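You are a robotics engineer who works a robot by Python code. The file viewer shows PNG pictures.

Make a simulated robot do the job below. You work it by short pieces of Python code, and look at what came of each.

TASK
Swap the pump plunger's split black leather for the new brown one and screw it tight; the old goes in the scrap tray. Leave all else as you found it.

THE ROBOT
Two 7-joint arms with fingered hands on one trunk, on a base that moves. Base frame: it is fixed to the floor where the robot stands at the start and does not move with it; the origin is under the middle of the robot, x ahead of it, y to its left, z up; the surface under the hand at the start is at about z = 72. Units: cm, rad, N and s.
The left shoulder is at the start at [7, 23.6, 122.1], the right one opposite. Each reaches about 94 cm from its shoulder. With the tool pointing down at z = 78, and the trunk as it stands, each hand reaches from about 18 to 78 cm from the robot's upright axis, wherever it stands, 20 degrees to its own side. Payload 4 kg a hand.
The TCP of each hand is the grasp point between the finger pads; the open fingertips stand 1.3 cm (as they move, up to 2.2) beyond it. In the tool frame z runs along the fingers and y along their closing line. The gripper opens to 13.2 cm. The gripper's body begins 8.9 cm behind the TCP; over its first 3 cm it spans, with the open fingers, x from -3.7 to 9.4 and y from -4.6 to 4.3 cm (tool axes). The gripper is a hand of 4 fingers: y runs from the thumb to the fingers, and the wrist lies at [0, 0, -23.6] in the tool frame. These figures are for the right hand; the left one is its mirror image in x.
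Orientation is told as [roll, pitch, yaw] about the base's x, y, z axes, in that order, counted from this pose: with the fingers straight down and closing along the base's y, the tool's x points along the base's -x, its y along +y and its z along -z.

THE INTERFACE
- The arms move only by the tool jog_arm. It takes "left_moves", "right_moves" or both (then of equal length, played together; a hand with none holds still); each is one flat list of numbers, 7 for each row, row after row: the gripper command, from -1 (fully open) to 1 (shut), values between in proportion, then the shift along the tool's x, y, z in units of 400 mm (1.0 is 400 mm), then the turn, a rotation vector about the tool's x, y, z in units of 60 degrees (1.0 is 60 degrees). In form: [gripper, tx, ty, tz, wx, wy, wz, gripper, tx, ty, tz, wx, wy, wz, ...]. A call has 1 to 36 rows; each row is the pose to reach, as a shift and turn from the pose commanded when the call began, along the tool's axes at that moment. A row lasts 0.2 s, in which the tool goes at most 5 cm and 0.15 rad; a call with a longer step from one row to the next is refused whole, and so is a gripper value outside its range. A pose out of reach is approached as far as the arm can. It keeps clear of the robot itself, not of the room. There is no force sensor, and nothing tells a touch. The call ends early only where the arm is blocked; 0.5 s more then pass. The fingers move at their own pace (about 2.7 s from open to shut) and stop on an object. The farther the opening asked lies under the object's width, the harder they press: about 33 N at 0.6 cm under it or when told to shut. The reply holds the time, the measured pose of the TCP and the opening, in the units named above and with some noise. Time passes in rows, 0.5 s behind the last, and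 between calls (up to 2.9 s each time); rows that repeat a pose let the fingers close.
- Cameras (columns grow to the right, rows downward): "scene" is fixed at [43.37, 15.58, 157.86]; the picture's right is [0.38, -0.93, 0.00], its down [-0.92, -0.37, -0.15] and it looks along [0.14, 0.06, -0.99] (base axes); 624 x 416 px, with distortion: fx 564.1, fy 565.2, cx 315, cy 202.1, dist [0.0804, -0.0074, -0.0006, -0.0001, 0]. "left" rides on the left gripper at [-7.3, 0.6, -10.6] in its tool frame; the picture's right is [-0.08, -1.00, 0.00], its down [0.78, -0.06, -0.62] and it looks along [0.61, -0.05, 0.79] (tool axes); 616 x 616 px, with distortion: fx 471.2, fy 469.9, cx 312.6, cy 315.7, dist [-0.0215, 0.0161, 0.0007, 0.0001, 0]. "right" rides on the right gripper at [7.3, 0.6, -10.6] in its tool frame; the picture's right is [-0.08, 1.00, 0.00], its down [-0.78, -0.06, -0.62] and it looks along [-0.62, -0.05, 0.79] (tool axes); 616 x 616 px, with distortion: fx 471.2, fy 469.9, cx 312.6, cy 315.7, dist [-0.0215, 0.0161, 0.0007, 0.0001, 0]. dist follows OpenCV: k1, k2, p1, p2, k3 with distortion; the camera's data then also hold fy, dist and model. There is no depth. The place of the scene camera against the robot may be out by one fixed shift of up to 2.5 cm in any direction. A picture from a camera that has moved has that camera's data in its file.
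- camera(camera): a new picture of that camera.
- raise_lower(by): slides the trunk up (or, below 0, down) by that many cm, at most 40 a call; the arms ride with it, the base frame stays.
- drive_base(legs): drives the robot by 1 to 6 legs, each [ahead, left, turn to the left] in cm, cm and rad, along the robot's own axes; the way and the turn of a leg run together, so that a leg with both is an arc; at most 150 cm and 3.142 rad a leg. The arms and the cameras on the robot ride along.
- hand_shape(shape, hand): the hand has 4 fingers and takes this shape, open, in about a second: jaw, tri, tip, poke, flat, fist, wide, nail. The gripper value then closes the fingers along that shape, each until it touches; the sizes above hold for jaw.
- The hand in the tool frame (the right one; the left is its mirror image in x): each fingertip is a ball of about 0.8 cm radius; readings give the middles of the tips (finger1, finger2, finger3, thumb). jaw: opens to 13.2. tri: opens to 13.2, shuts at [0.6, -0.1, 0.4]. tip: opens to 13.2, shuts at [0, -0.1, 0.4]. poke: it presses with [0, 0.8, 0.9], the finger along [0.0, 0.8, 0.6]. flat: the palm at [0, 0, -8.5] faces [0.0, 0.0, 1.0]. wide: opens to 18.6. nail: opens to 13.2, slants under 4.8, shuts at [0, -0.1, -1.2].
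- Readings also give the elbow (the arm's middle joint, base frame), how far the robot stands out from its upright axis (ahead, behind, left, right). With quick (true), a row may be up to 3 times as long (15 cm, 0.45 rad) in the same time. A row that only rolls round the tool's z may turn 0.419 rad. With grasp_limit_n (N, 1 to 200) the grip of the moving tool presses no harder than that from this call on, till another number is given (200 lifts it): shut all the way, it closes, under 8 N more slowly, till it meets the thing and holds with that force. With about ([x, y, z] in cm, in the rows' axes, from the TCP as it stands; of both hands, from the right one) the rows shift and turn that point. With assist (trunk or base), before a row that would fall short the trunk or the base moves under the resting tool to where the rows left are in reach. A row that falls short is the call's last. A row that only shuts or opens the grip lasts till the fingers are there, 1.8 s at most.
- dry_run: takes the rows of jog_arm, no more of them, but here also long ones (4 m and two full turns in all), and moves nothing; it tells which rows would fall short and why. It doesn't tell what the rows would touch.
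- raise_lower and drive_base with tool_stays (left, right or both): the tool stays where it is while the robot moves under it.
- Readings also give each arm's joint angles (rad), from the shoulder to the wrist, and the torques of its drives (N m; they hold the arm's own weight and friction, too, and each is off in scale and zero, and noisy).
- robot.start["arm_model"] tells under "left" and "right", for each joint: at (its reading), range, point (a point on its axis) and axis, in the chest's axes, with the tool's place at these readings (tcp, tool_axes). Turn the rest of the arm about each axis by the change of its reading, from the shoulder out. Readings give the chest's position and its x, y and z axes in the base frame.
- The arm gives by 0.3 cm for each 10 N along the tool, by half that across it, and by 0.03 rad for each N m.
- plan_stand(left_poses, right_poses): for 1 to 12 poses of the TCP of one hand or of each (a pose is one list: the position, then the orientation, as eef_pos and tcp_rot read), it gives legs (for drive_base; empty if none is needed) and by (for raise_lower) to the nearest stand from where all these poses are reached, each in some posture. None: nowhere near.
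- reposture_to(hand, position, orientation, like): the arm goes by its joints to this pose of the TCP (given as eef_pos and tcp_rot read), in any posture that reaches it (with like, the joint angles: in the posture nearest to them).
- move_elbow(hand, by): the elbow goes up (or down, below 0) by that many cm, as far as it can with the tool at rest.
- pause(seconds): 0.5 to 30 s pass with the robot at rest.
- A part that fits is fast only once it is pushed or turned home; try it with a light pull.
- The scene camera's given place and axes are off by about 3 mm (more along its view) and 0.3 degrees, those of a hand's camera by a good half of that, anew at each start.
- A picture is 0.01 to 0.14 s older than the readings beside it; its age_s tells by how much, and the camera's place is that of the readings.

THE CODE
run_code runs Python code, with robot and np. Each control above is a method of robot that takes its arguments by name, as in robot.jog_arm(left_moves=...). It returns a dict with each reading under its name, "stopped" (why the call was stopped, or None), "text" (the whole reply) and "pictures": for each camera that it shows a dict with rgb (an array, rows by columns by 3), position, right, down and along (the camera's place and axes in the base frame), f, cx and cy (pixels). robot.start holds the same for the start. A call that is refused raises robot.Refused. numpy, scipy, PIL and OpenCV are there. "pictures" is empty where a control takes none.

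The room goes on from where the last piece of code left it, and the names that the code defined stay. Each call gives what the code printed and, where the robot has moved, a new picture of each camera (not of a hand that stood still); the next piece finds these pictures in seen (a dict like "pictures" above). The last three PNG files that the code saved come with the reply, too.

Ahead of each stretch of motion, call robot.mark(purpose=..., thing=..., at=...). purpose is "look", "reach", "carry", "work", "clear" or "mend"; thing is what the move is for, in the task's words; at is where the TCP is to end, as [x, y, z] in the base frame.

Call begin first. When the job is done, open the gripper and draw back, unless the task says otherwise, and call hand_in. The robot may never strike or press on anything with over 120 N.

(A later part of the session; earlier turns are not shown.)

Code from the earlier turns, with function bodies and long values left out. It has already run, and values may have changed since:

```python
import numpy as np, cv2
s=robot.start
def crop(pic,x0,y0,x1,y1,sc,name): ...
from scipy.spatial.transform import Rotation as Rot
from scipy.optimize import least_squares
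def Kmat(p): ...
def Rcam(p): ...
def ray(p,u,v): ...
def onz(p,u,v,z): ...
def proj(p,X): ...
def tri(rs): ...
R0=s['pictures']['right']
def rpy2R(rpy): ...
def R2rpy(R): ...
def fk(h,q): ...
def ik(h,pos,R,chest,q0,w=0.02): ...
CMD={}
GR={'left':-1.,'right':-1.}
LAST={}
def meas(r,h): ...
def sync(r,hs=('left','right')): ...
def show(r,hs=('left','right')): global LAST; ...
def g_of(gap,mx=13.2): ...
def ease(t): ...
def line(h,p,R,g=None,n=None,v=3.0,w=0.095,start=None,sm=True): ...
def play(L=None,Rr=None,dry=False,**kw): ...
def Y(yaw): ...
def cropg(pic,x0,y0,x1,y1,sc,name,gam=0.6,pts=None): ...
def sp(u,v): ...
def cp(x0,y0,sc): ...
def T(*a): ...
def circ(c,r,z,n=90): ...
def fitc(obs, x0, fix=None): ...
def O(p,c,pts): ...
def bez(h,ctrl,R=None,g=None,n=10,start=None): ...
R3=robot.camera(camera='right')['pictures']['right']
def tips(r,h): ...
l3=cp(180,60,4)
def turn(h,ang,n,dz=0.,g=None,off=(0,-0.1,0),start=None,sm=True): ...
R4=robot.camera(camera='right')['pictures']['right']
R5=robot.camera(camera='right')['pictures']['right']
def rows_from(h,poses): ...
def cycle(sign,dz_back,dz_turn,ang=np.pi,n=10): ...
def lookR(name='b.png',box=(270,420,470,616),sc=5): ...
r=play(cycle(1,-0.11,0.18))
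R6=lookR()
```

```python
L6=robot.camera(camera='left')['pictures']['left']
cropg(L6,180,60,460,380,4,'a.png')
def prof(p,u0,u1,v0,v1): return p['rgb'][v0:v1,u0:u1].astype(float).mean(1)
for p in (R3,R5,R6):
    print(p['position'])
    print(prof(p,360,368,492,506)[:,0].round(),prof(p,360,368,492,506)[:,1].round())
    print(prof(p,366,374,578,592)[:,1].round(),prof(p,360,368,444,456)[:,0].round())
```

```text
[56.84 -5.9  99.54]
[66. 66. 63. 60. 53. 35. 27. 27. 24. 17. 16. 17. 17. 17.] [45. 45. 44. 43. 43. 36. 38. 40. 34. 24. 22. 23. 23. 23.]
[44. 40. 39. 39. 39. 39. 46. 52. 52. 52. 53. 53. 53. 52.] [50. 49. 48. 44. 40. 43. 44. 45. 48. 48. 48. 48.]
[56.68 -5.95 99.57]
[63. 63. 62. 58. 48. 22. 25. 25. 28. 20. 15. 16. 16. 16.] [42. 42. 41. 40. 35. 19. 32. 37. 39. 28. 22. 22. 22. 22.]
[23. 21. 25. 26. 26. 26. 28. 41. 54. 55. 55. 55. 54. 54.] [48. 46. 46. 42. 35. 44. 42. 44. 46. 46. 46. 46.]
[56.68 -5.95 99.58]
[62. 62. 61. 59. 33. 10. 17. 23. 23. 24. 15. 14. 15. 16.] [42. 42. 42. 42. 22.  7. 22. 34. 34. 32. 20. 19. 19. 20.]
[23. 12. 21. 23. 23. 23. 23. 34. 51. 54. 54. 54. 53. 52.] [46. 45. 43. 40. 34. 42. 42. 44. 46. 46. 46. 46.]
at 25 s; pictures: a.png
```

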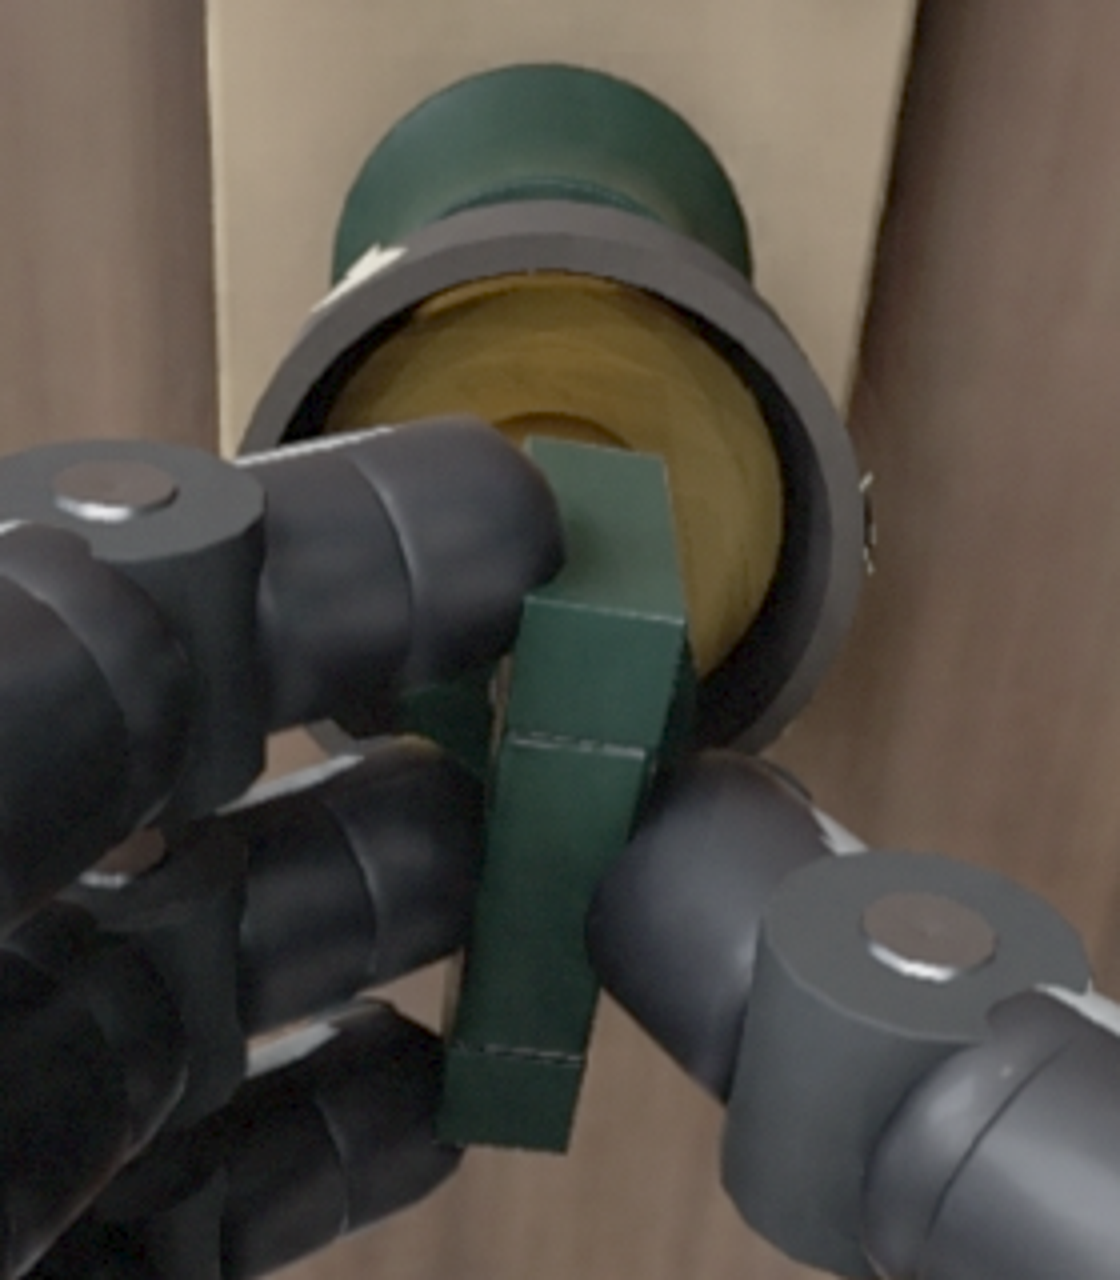

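```python
def toolcam(p,r,h):
    t,R=meas(r,h);q=dict(p);q['position']=R.T@(p['position']-t)
    for k in ('right','down','along'): q[k]=R.T@p[k]
    return q
TL=toolcam(L6,LAST,'left');print(TL['position'],TL['right'],TL['down'],TL['along'])
TRc=toolcam(R0,s,'right');print(TRc['position'])
def nutpose(q,uvs,Ln=4.42):
    def f(x):
        c,sn=np.cos(x[3]),np.sin(x[3])
        P=[[x[0]+c*a-sn*b,x[1]+sn*a+c*b,x[2]] for a,b in [(-Ln/2,.5),(-Ln/2,-.5),(Ln/2,.5),(Ln/2,-.5)]]
        return (proj(q,P)-np.array(uvs)).ravel()
    r=least_squares(f,[0,0,0,0]);return r.x,np.abs(r.fun).max()
print(nutpose(TL,[l3(*q) for q in [(527,598),(685,618),(438,1142),(568,1152)]]))
print(nutpose(TL,[l3(*q) for q in [(492,456),(635,466),(460,970),(578,978)]]))
print(nutpose(TL,[(300.5,217),(341,219.5),(291.5,352.5),(323.5,354)]))
def rimfit(q,uvs,r0=2.88,z0=5):
    def f(x): return [np.linalg.norm(onz(q,*uv,x[2])[:2]-x[:2])-r0 for uv in uvs]
    r=least_squares(f,[0,0,z0]);return r.x,np.abs(r.fun).max()
print(rimfit(TL,[l3(*q) for q in [(550,232),(245,450),(862,540),(790,730),(750,290),(320,320),(835,410),(320,735)]]))
print(rimfit(TL,[l3(*q) for q in [(540,162),(245,450),(830,450),(450,718),(640,715),(330,240),(745,235),(300,622),(770,625)]]))
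```

```text
[ -7.51   0.5  -10.62] [-0.08 -1.    0.  ] [ 0.78 -0.06 -0.62] [ 0.62 -0.05  0.79]
[  7.28   0.84 -10.47]
(array([-0.3 , -0.18, -0.12,  0.07]), np.float64(0.7681558736093166))
(array([-0.38, -0.1 ,  1.95, -0.01]), np.float64(0.251578907463454))
(array([-0.17, -0.09, -0.28, -0.  ]), np.float64(0.783224701638062))
(array([-0.28, -0.21,  5.47]), np.float64(0.05138775231153225))
(array([-0.43, -0.1 ,  7.15]), np.float64(0.03875439796708413))
at 25 s; pictures: none, as the robot has not moved
```

```python
def nomcam(p,h):
    q=dict(p);sg=-1 if h=='left' else 1
    q['position']=np.array([7.3*sg,0.6,-10.6])
    t,R=meas(s,h);P=s['pictures'][h]
    for k in ('right','down','along'): q[k]=R.T@P[k]
    return q
NL=nomcam(L6,'left');NR=nomcam(R0,'right')
print([NL[k].round(4).tolist() for k in ('right','down','along')],[NR[k].round(4).tolist() for k in ('right','down','along')])
def nutprof(p): 
    print(prof(p,360,368,492,510)[:,1].round(),'\n',prof(p,366,374,578,596)[:,1].round())
r=play(cycle(1,-0.27,0.33));print(CMD['left'][0],r['left_fingertips'])
R7=lookR();nutprof(R7)
```

```text
[[-0.0765, -0.997, -0.0016], [0.7851, -0.0593, -0.6165], [0.6146, -0.0484, 0.7874]] [[-0.078, 0.997, -0.0002], [-0.7856, -0.0615, -0.6158], [-0.6138, -0.0479, 0.788]]
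t 33.8 stopped None base [18.41, 12.67, 0.001] chest [18.56, 13.1, 121.99]
left [62.47, 23.89, 86.4] [0.002, -0.001, -1.727] gap 0.56 q [1.761, 0.483, -1.944, 2.026, -1.243, 0.026, 2.929] tau [22.9, -1.38, 10.06, -2.66, 0.1, -0.94, -0.05]
[62.42 23.79 86.53] [[-2.26, 0.73, 0.47], [0.02, 0.96, 0.47], [2.28, 0.99, 0.54], [-0.02, -1.16, 0.3]]
[47. 46. 47. 48. 26.  6.  8. 28. 40. 40. 38. 22. 21. 21. 22. 22. 23. 24.] 
 [29. 27. 25. 28. 29. 28. 28. 28. 38. 57. 58. 58. 57. 56. 54. 55. 57. 57.]
at 34 s; pictures: scene, b.png
```

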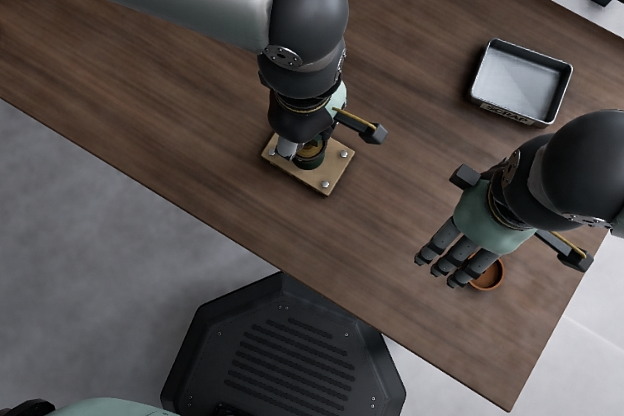

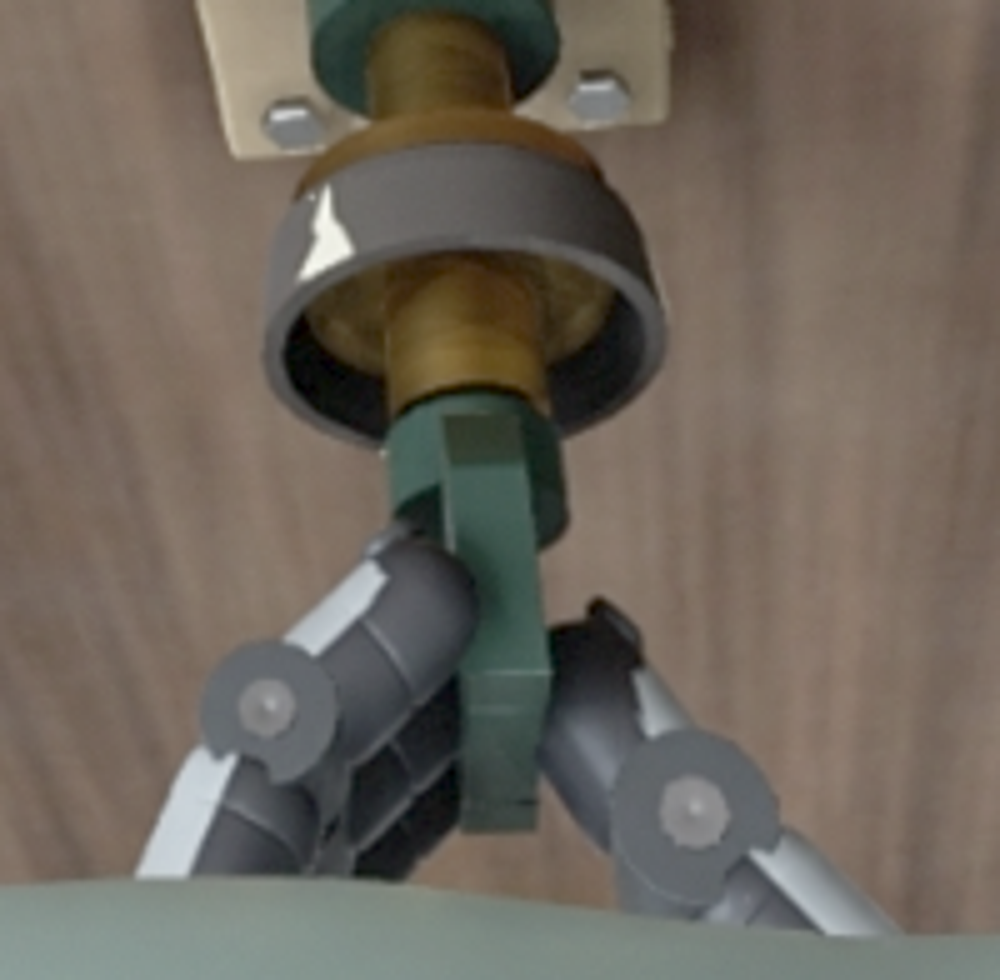

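```python
def edge_v(p):
    g=p['rgb'][570:596,366:374,0].astype(float).mean(1)
    d=np.diff(g);i=int(np.argmax(d));lo=max(i-1,0);w=np.clip(d[lo:i+2],0,None)
    return 570.5+(w*np.arange(lo,lo+len(w))).sum()/w.sum()
print([round(edge_v(p),2) for p in (R3,R5,R6,R7)])
half=3;prev=edge_v(R7)
for k in range(2):
    r=play(cycle(1,-0.26,0.33));half+=1
    p=lookR();e=edge_v(p);print('half turns',half,'edge',e,CMD['left'][0],r['left_fingertips']);nutprof(p)
    if r['stopped'] or abs(e-prev-0.8)>0.7: break
    prev=e
```

```text
[np.float64(583.76), np.float64(584.78), np.float64(585.33), np.float64(586.29)]
t 42.4 stopped None base [18.41, 12.67, 0.001] chest [18.76, 13.13, 122.04]
left [62.26, 24.11, 86.43] [0.0, -0.003, -1.733] gap 0.57 q [1.754, 0.492, -1.936, 2.03, -1.25, 0.021, 2.92] tau [21.6, -2.29, 10.37, -1.17, 0.65, 0.0, -0.01]
half turns 4 edge 587.6041666666666 [62.42 23.79 86.6 ] [[-2.26, 0.35, 0.45], [0.0, 1.09, 0.53], [2.28, 0.99, 0.54], [-0.02, -1.12, 0.33]]
[49. 48. 49. 48. 33.  9.  4. 12. 30. 41. 42. 35. 31. 33. 34. 37. 39. 40.] 
 [30. 31. 33. 29. 28. 35. 39. 42. 45. 46. 55. 59. 59. 57. 56. 56. 58. 59.]
t 51.0 stopped None base [18.41, 12.67, 0.001] chest [18.72, 13.12, 122.16]
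left [62.41, 24.0, 86.44] [-0.007, -0.002, -1.73] gap 0.69 q [1.756, 0.487, -1.941, 2.025, -1.244, 0.028, 2.923] tau [22.94, -0.95, 11.11, -2.0, 0.84, -0.52, -0.05]
half turns 5 edge 583.8148148148148 [62.42 23.79 86.67] [[-2.25, 0.39, 0.33], [-0.01, 1.09, 0.51], [2.3, 1.33, 0.4], [0.02, -1.2, 0.28]]
[46. 46. 45. 45. 27.  8.  6.  8. 14. 32. 38. 39. 35. 32. 33. 35. 36. 37.] 
 [30. 32. 35. 36. 35. 31. 39. 42. 46. 46. 49. 55. 58. 57. 55. 55. 57. 58.]
at 51 s; pictures: scene, b.png
```

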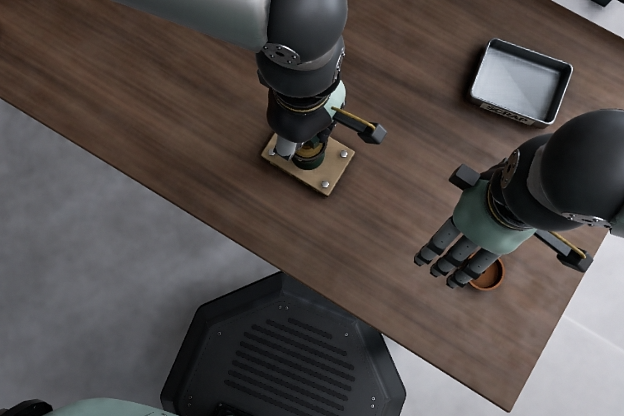

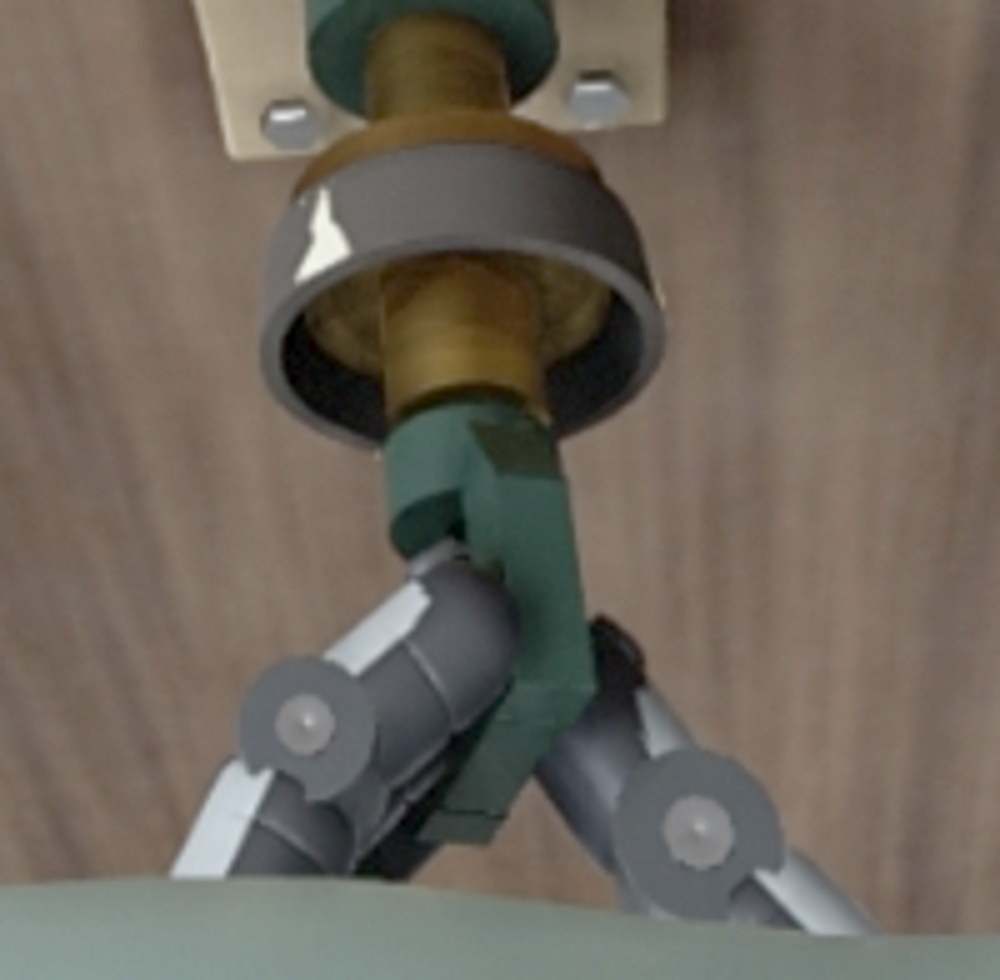

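```python
L8=robot.camera(camera='left')['pictures']['left'];R8=p
cropg(L8,180,60,460,380,4,'a.png')
```

```text
at 51 s; pictures: a.png
```

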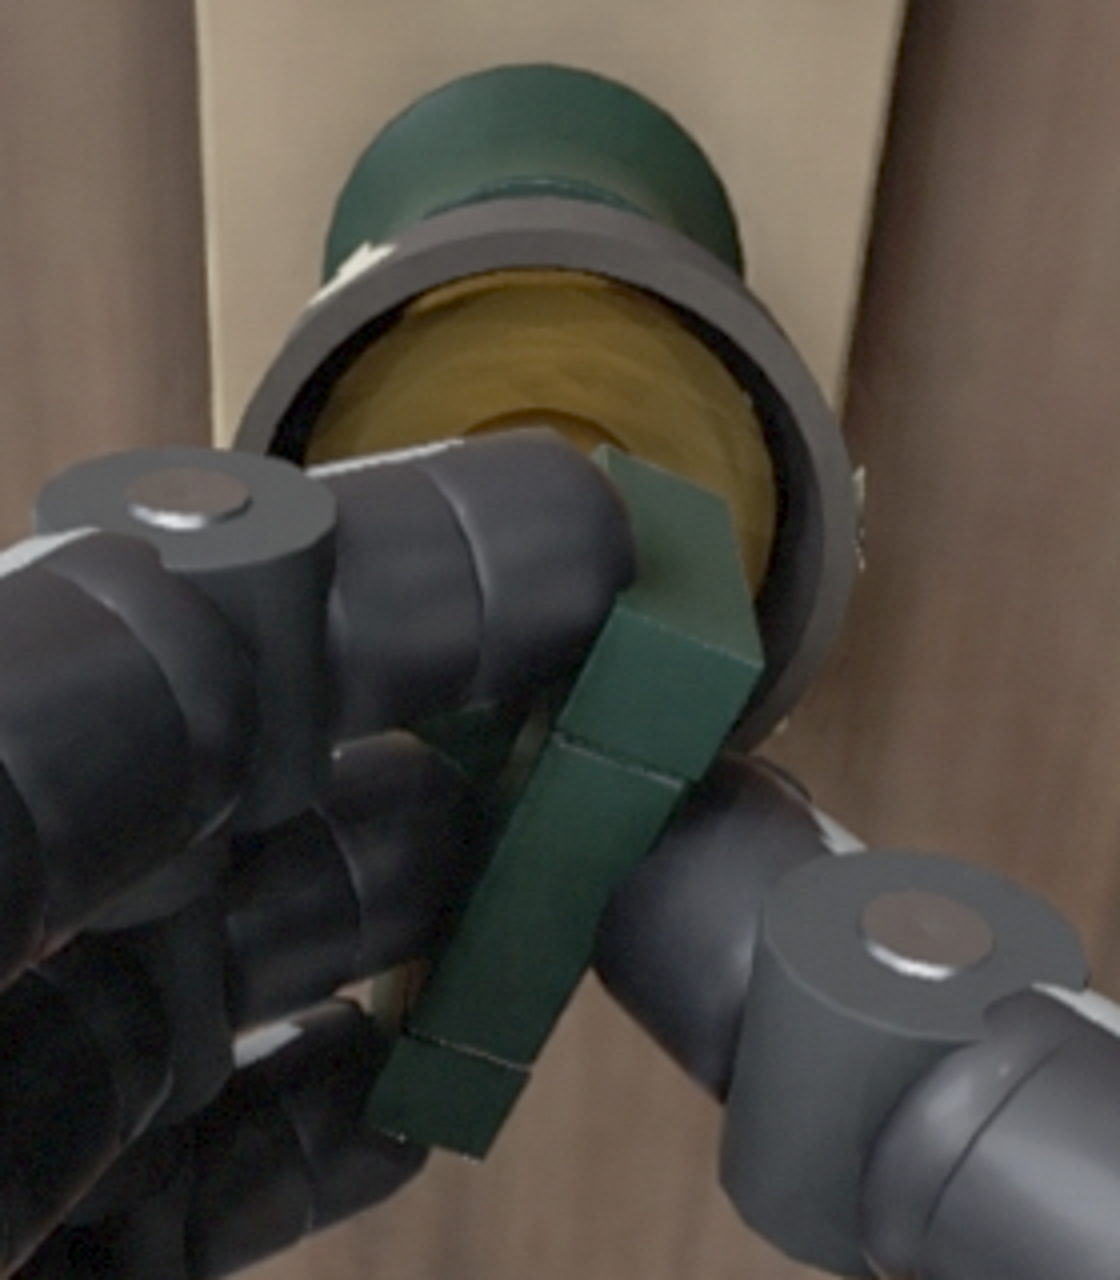

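```python
x,e=nutpose(NL,[l3(*q) for q in [(617,600),(765,665),(367,1123),(483,1160)]]);print(x,e)
print(rimfit(NL,[l3(*q) for q in [(550,228),(235,450),(857,540),(785,730),(750,293),(310,320),(830,410)]]))
print(nutpose(NL,[l3(*q) for q in [(527,598),(685,618),(438,1142),(568,1152)]]))
print(meas(LAST,'left')[0])
```

```text
[-0.2  -0.05 -0.28  0.33] 1.4871856378020993
(array([-0.17, -0.05,  5.36]), np.float64(0.04936612203241353))
(array([-0.11, -0.08, -0.07,  0.07]), np.float64(0.7408468698963588))
[62.41 24.   86.44]
at 51 s; pictures: none, as the robot has not moved
```

```python
AXC=np.array([62.33,23.69]);YAW=1.41+np.pi;OFF=np.array([0,-0.1,0.])
def npose(yaw,off,z):
    R=Y(yaw);p=np.r_[AXC,z]-R@np.array(off,float);return p,R
def arc(y0,y1,o0,o1,z0,z1,g,n):
    out=[]
    for i in range(n):
        t=(i+1)/n;e=0.5*t+0.5*ease(t)
        out.append((*npose(y0+(y1-y0)*e,np.array(o0)+(np.array(o1)-np.array(o0))*e,z0+(z1-z0)*e),g))
    return out
def cycle2(y_grip,y_end,off,zg,ze,nb=11,nt=11,**kw):
    global YAW,OFF
    p,R=CMD['left'];go=g_of(6.2)
    o0=R.T@(np.r_[AXC,p[2]]-p)
    P=[(p,R,go)]+arc(YAW,y_grip,o0,off,p[2],zg,go,nb)
    P+=[(P[-1][0],P[-1][1],1.0)]*2
    P+=arc(y_grip,y_end,off,off,zg,ze,1.0,nt)
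    r=play(P,**kw);YAW=y_end;OFF=np.array(off);return r
try:
    r=cycle2(1.41-0.33,1.41+np.pi,(0.3,-0.1,0),86.42,86.75)
except robot.Refused as e: print(e)
else:
    print(r['left_fingertips']);R9=lookR();nutprof(R9)
    L9=robot.camera(camera='left')['pictures']['left'];cropg(L9,180,60,460,380,4,'a.png')
```

```text
t 60.7 stopped None base [18.41, 12.67, 0.001] chest [18.69, 13.07, 122.14]
left [62.25, 23.6, 86.66] [-0.005, 0.0, -1.73] gap 0.52 q [1.745, 0.482, -1.922, 2.023, -1.262, 0.023, 2.93] tau [23.16, -1.75, 10.77, -1.33, 1.01, -0.44, -0.01]
[[-2.27, 0.95, 0.45], [0.06, 0.95, 0.58], [2.25, 0.9, 0.47], [0.02, -1.2, 0.28]]
[46. 44. 44. 45. 23.  9.  8.  9. 11. 18. 32. 34. 35. 27. 20. 20. 22. 23.] 
 [27. 26. 26. 27. 26. 25. 28. 28. 28. 28. 28. 34. 51. 54. 52. 52. 54. 54.]
at 61 s; pictures: scene, left, b.png, a.png
```

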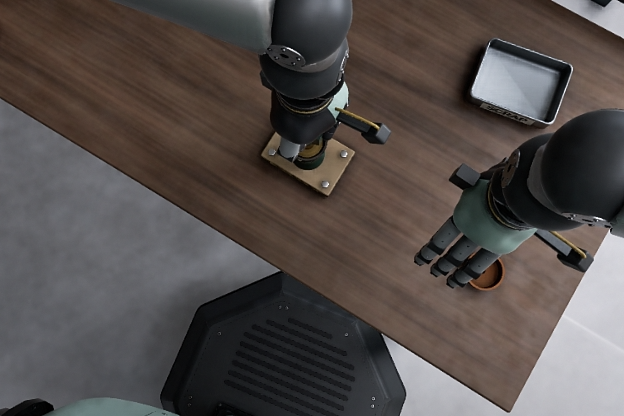

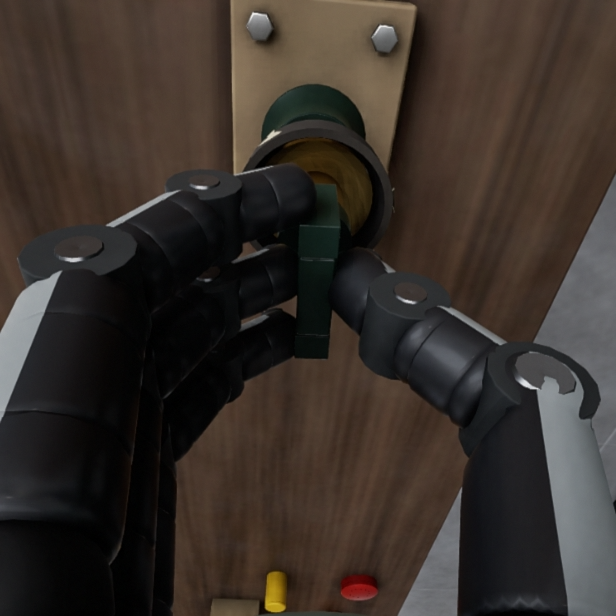

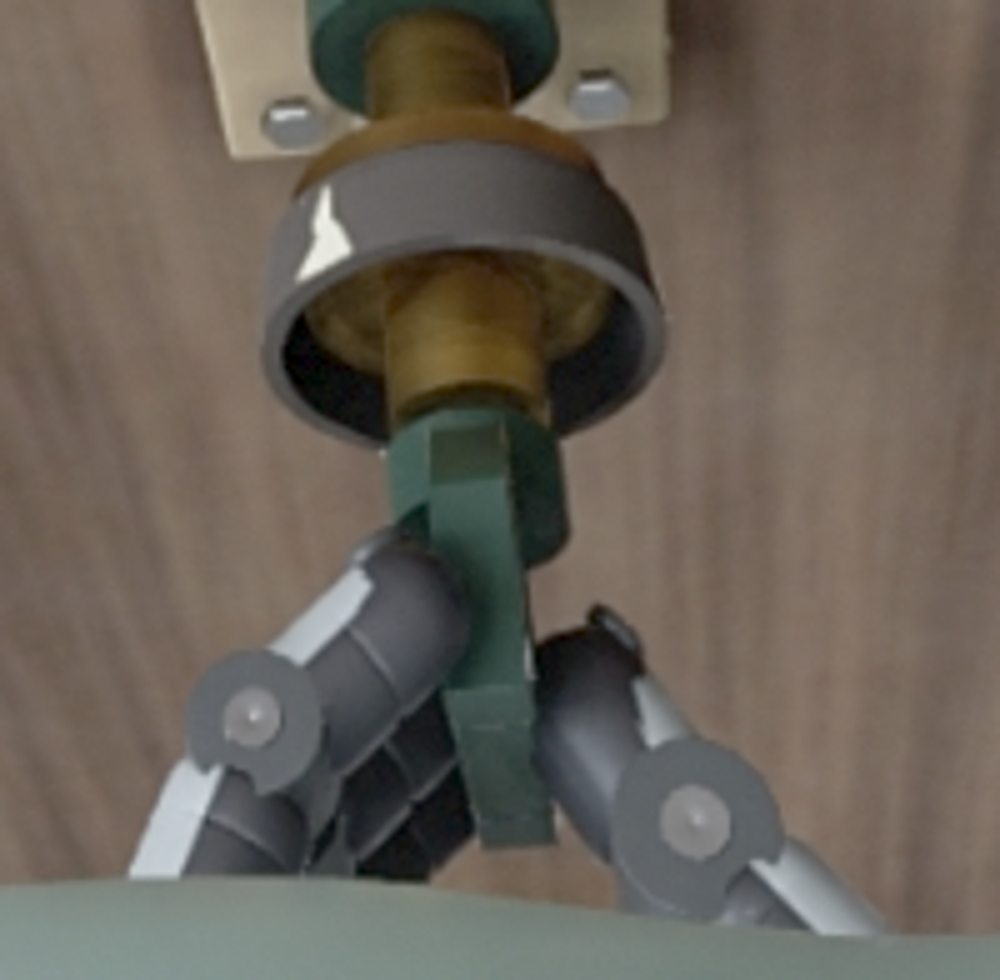

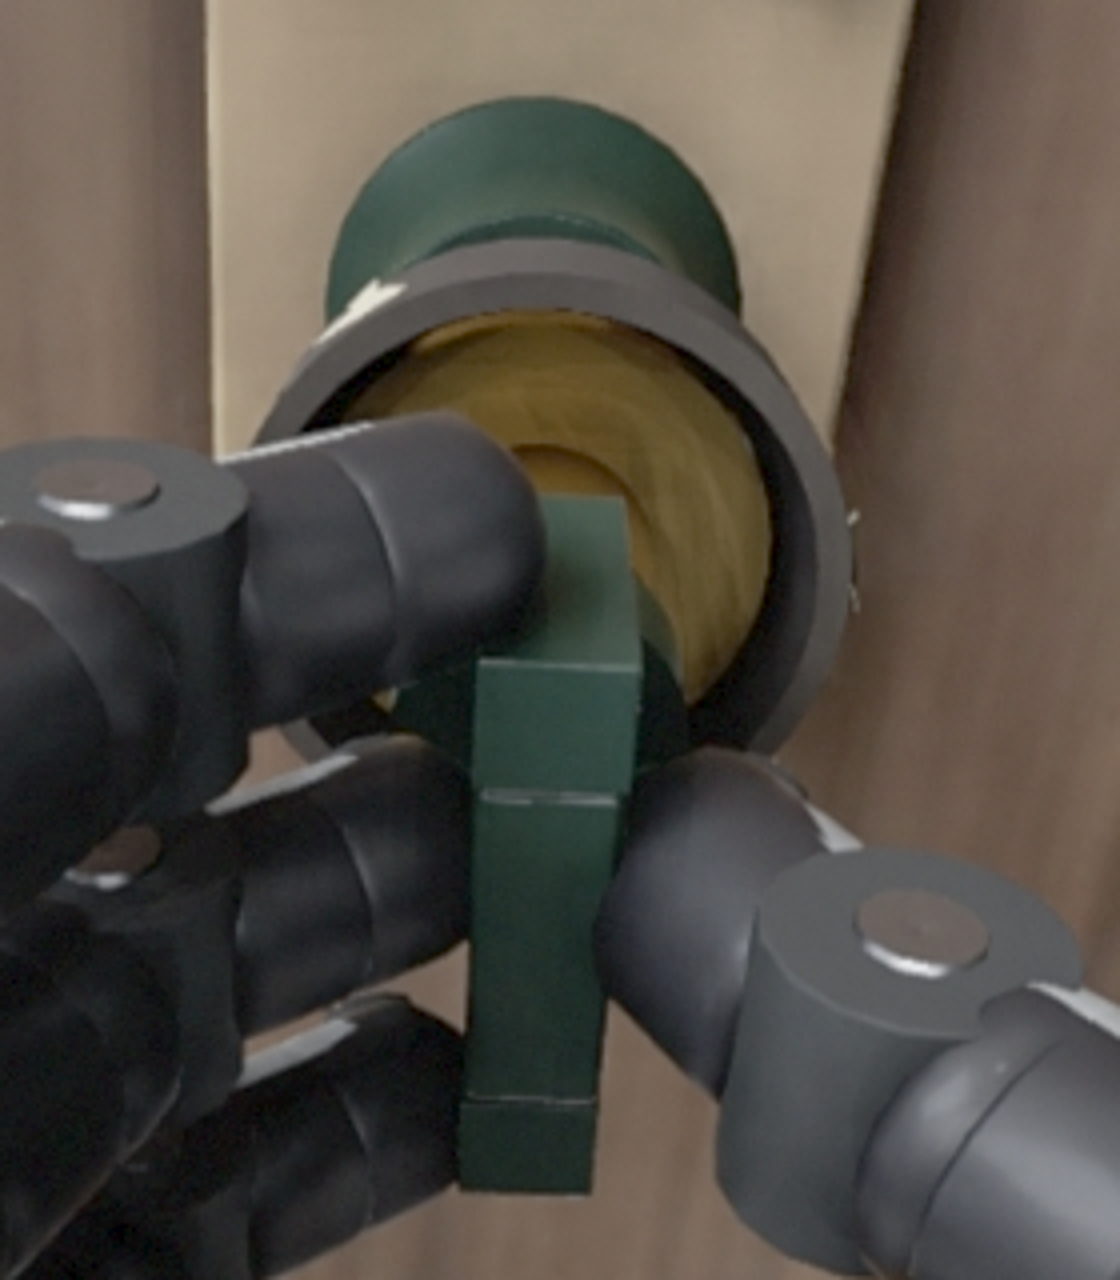

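```python
half=6;prev=edge_v(R9);print(prev)
for k in range(3):
    zg=86.42+0.075*(half-5)
    r=cycle2(1.41+0.03,1.41+np.pi,(0.3,-0.1,0),zg,zg+0.35,nb=10,nt=10);half+=1
    p=lookR();e=edge_v(p);ft=r['left_fingertips'];print('half turns',half,'edge',e,CMD['left'][0],ft);nutprof(p)
    if r['stopped'] or abs(e-prev-0.9)>0.7 or abs(ft[0][1]-ft[2][1])>0.35: break
    prev=e
L9=robot.camera(camera='left')['pictures']['left'];cropg(L9,180,60,460,380,4,'a.png')
```

```text
589.3899082568807
t 70.1 stopped None base [18.41, 12.67, 0.001] chest [18.69, 13.12, 122.15]
left [62.39, 23.7, 86.58] [-0.003, -0.003, -1.727] gap 0.47 q [1.738, 0.485, -1.909, 2.023, -1.272, 0.019, 2.927] tau [22.77, -2.24, 11.64, -1.02, 1.81, -0.49, -0.08]
half turns 7 edge 591.144376899696 [62.38 23.38 86.84] [[-2.27, 0.95, 0.45], [0.06, 0.95, 0.58], [2.25, 0.9, 0.47], [0.02, -1.2, 0.28]]
[47. 46. 45. 46. 42. 16. 10. 10. 12. 38. 83. 44. 38. 41. 37. 24. 23. 23.] 
 [32. 32. 31. 31. 30. 31. 28. 25. 28. 29. 30. 28. 29. 42. 55. 56. 58. 59.]
at 70 s; pictures: scene, b.png, a.png
```

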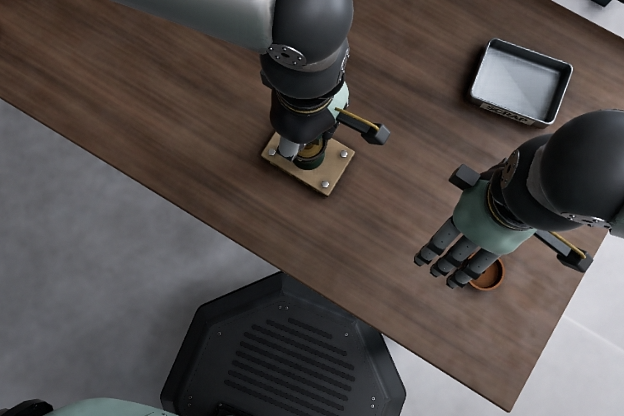

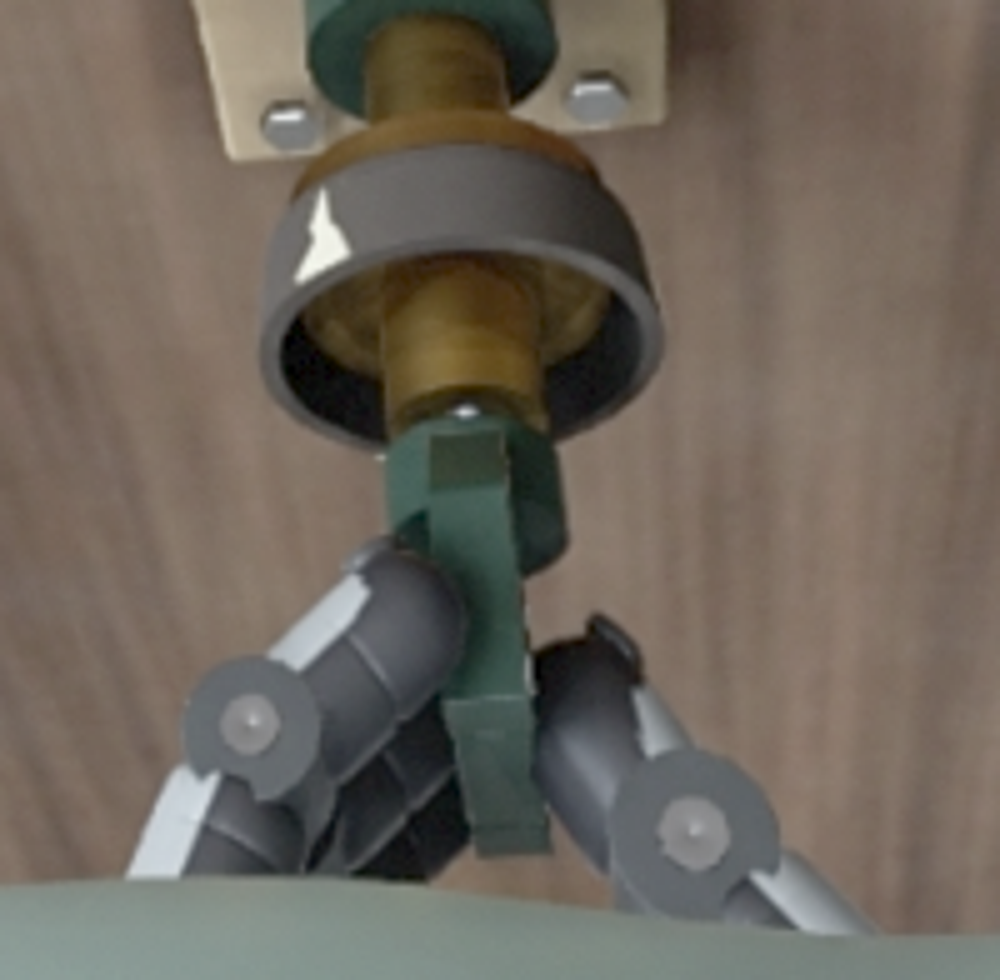

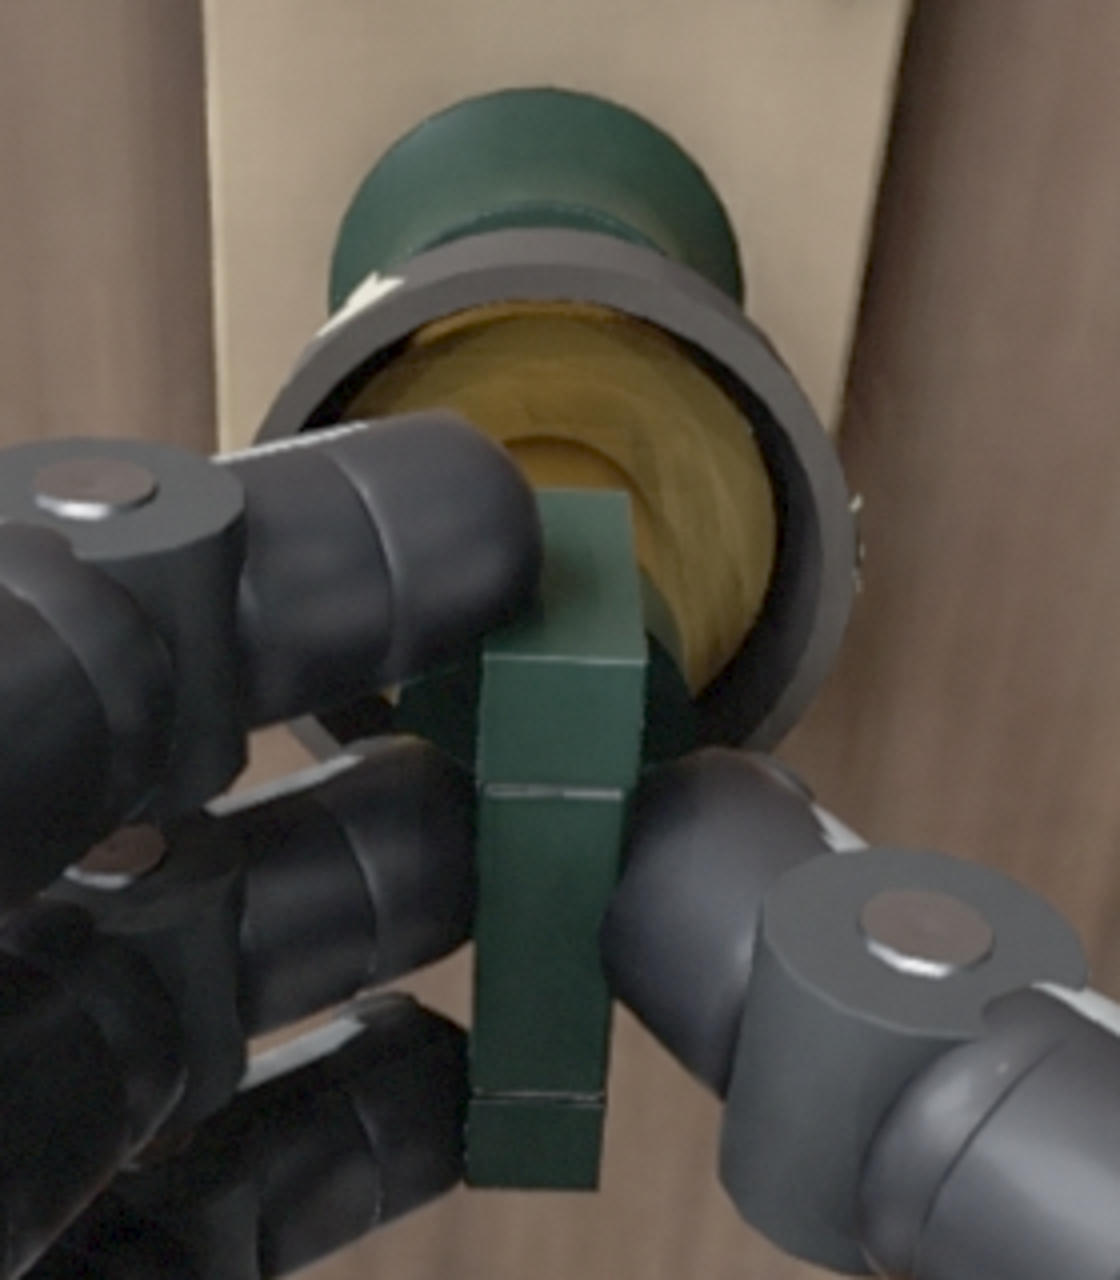

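```python
def ref_v(p):
    g=p['rgb'][432:444,385:394,2].astype(float).mean(1);w=np.clip(g-np.percentile(g,60),0,None)**2
    return 432+(w*np.arange(12)).sum()/w.sum()
def shiftv(p,ref=None):
    ref=R3 if ref is None else ref
    a=cv2.cvtColor(ref['rgb'][335:450,290:410],cv2.COLOR_RGB2GRAY).astype(np.float32);b=cv2.cvtColor(p['rgb'][335:450,290:410],cv2.COLOR_RGB2GRAY).astype(np.float32)
    W=np.eye(2,3,dtype=np.float32);cv2.findTransformECC(a,b,W,cv2.MOTION_TRANSLATION);return W[:,2]
def rise(p): return edge_v(p)-shiftv(p)[1]-583.76
print([round(float(rise(q)),2) for q in (R3,R5,R6,R7,R9,p)])
AXC=np.array([62.33,23.74]);prev=rise(p)
def strokes(n):
    global half,prev,p,r
    for k in range(n):
        zg=86.42+0.075*(half-5)
        r=cycle2(1.41+0.03,1.41+np.pi,(0.3,-0.1,0),zg,zg+0.33,nb=10,nt=10);half+=1
        p=lookR();e=rise(p);ft=r['left_fingertips'];print('half turns',half,'rise px',e,CMD['left'][0],ft)
        bad=r['stopped'] or abs(e-prev-0.95)>0.7 or abs(ft[0][1]-ft[2][1])>0.35
        prev=e
        if bad: break
strokes(3)
L9=robot.camera(camera='left')['pictures']['left'];cropg(L9,180,60,460,380,4,'a.png')
```

```text
[-0.0, 1.33, 2.12, 3.05, 6.27, 7.58]
t 80.2 stopped None base [18.42, 12.66, 0.001] chest [18.71, 12.94, 122.21]
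left [62.4, 23.33, 86.94] [-0.002, 0.001, -1.734] gap 0.54 q [1.742, 0.483, -1.908, 2.023, -1.274, 0.023, 2.925] tau [19.47, -0.85, 7.05, -0.09, -0.24, 0.04, -0.12]
half turns 8 rise px 10.406025326440272 [62.38 23.43 86.9 ] [[-2.27, 0.95, 0.45], [0.06, 0.95, 0.58], [2.25, 0.9, 0.47], [0.01, -1.16, 0.25]]
at 80 s; pictures: scene, left, b.png, a.png
```

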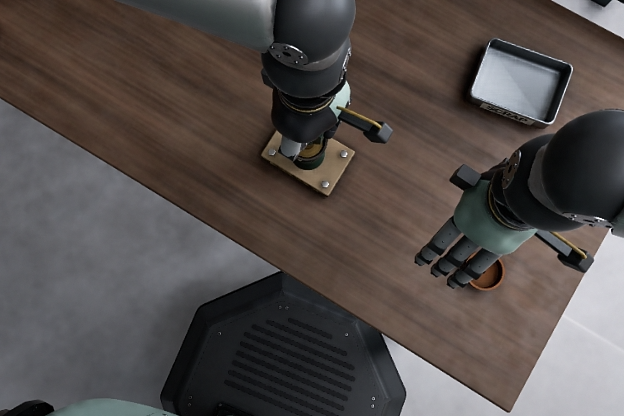

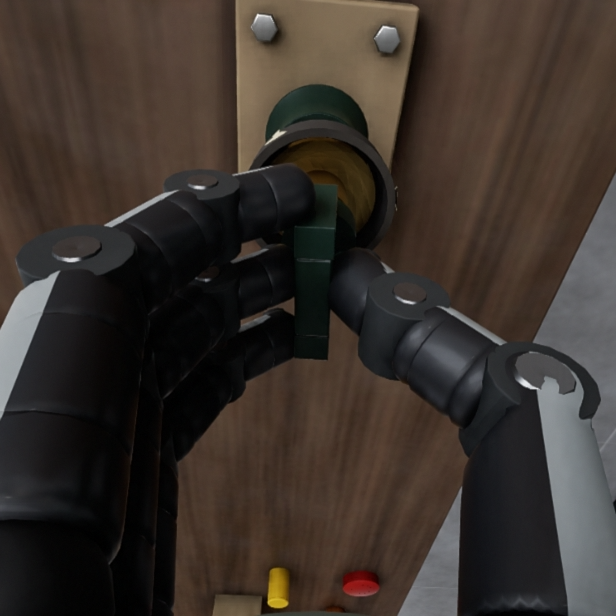

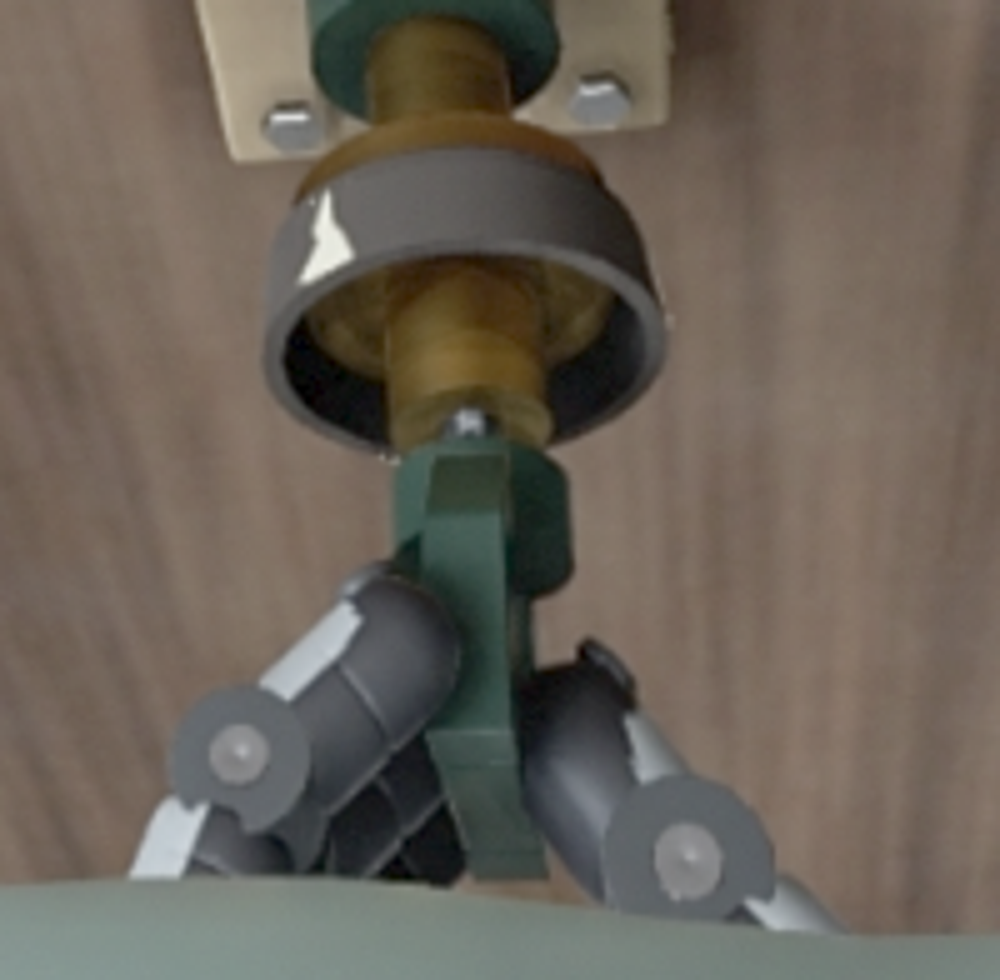

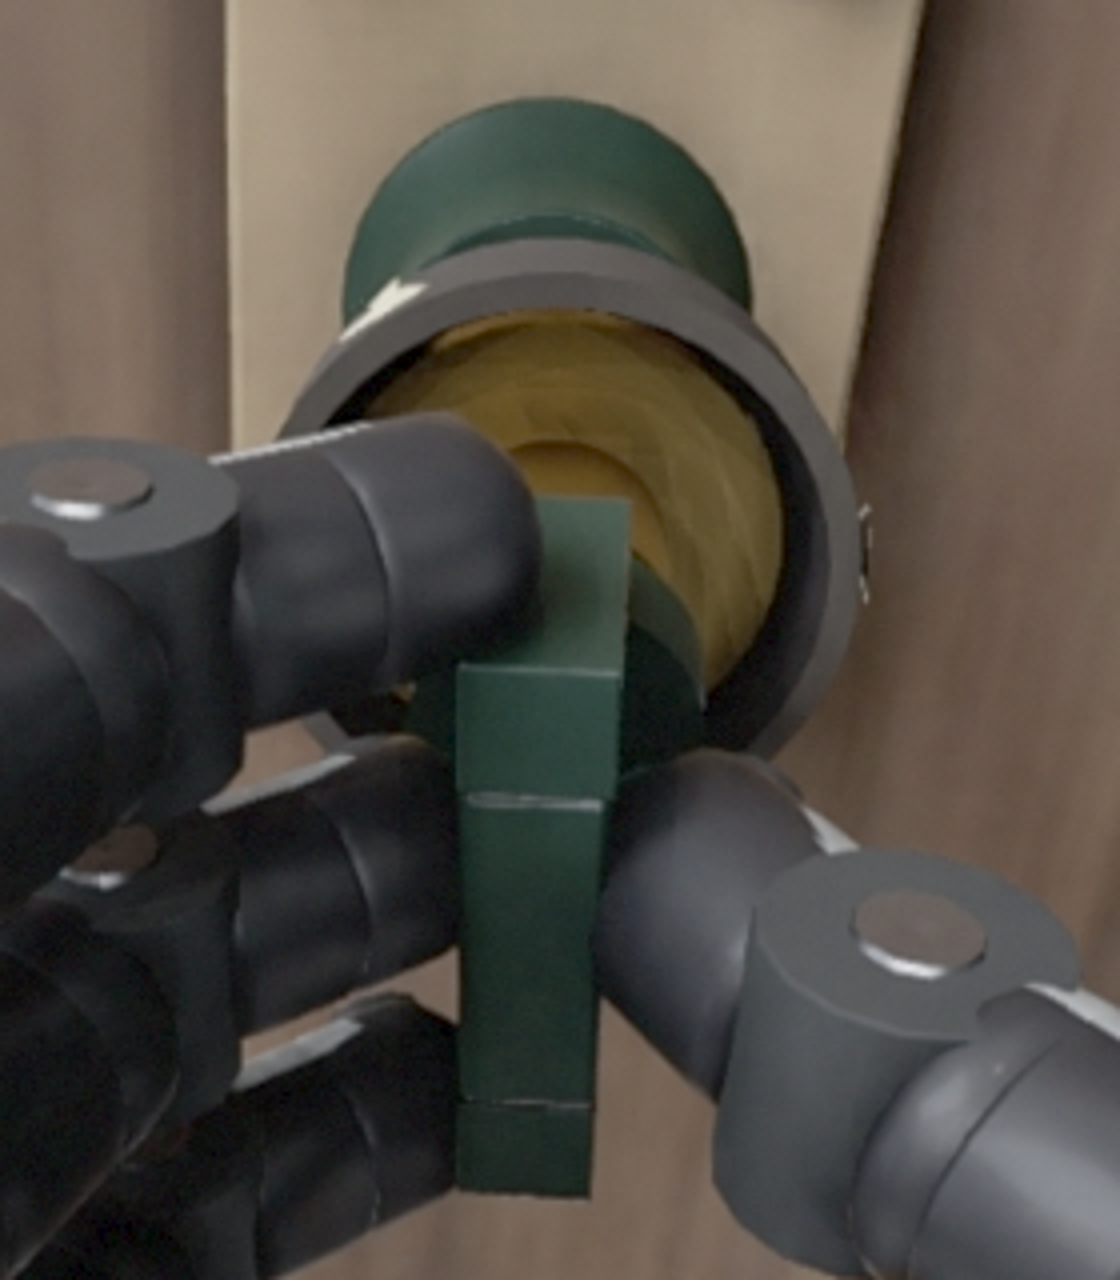

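```python
R10=p;L10=L9;NUT_FREE=(CMD['left'][0].copy(),CMD['left'][1].copy(),dict(LAST))
robot.mark(purpose='carry',thing='nut of the pump plunger',at=[60,48,92])
p0=CMD['left'][0]
P=line('left',p0+[0,0,1.8],None,n=3,sm=False)
P+=bez('left',[p0+[0,0,6],[60,48,92]],n=10,start=P[-1])
play(P,dry=True)
r=play(P);print(r['left_fingertips'])
R11=lookR()
L11=robot.camera(camera='left')['pictures']['left'];cropg(L11,180,60,460,380,4,'a.png')
```

```text
every row is in reach
left fingertips at the last pose, as now bent (base frame): [[60.6, 45.7, 91.4], [61.1, 47.9, 91.4], [61.3, 50.2, 91.4], [59.0, 48.2, 91.6]]
t 84.0 stopped None base [18.42, 12.67, 0.001] chest [18.64, 13.13, 121.83]
left [60.12, 48.1, 91.92] [-0.002, 0.0, -1.734] gap 0.47 q [2.115, 1.164, -2.18, 2.164, -1.37, 0.113, 2.354] tau [14.4, -7.72, 7.7, -1.36, -0.3, 0.2, -0.04]
[[-2.26, 0.2, 0.28], [0.02, 1.15, 0.52], [2.27, 0.69, 0.38], [-0.01, -0.91, 0.16]]
at 84 s; pictures: scene, left, b.png, a.png
```

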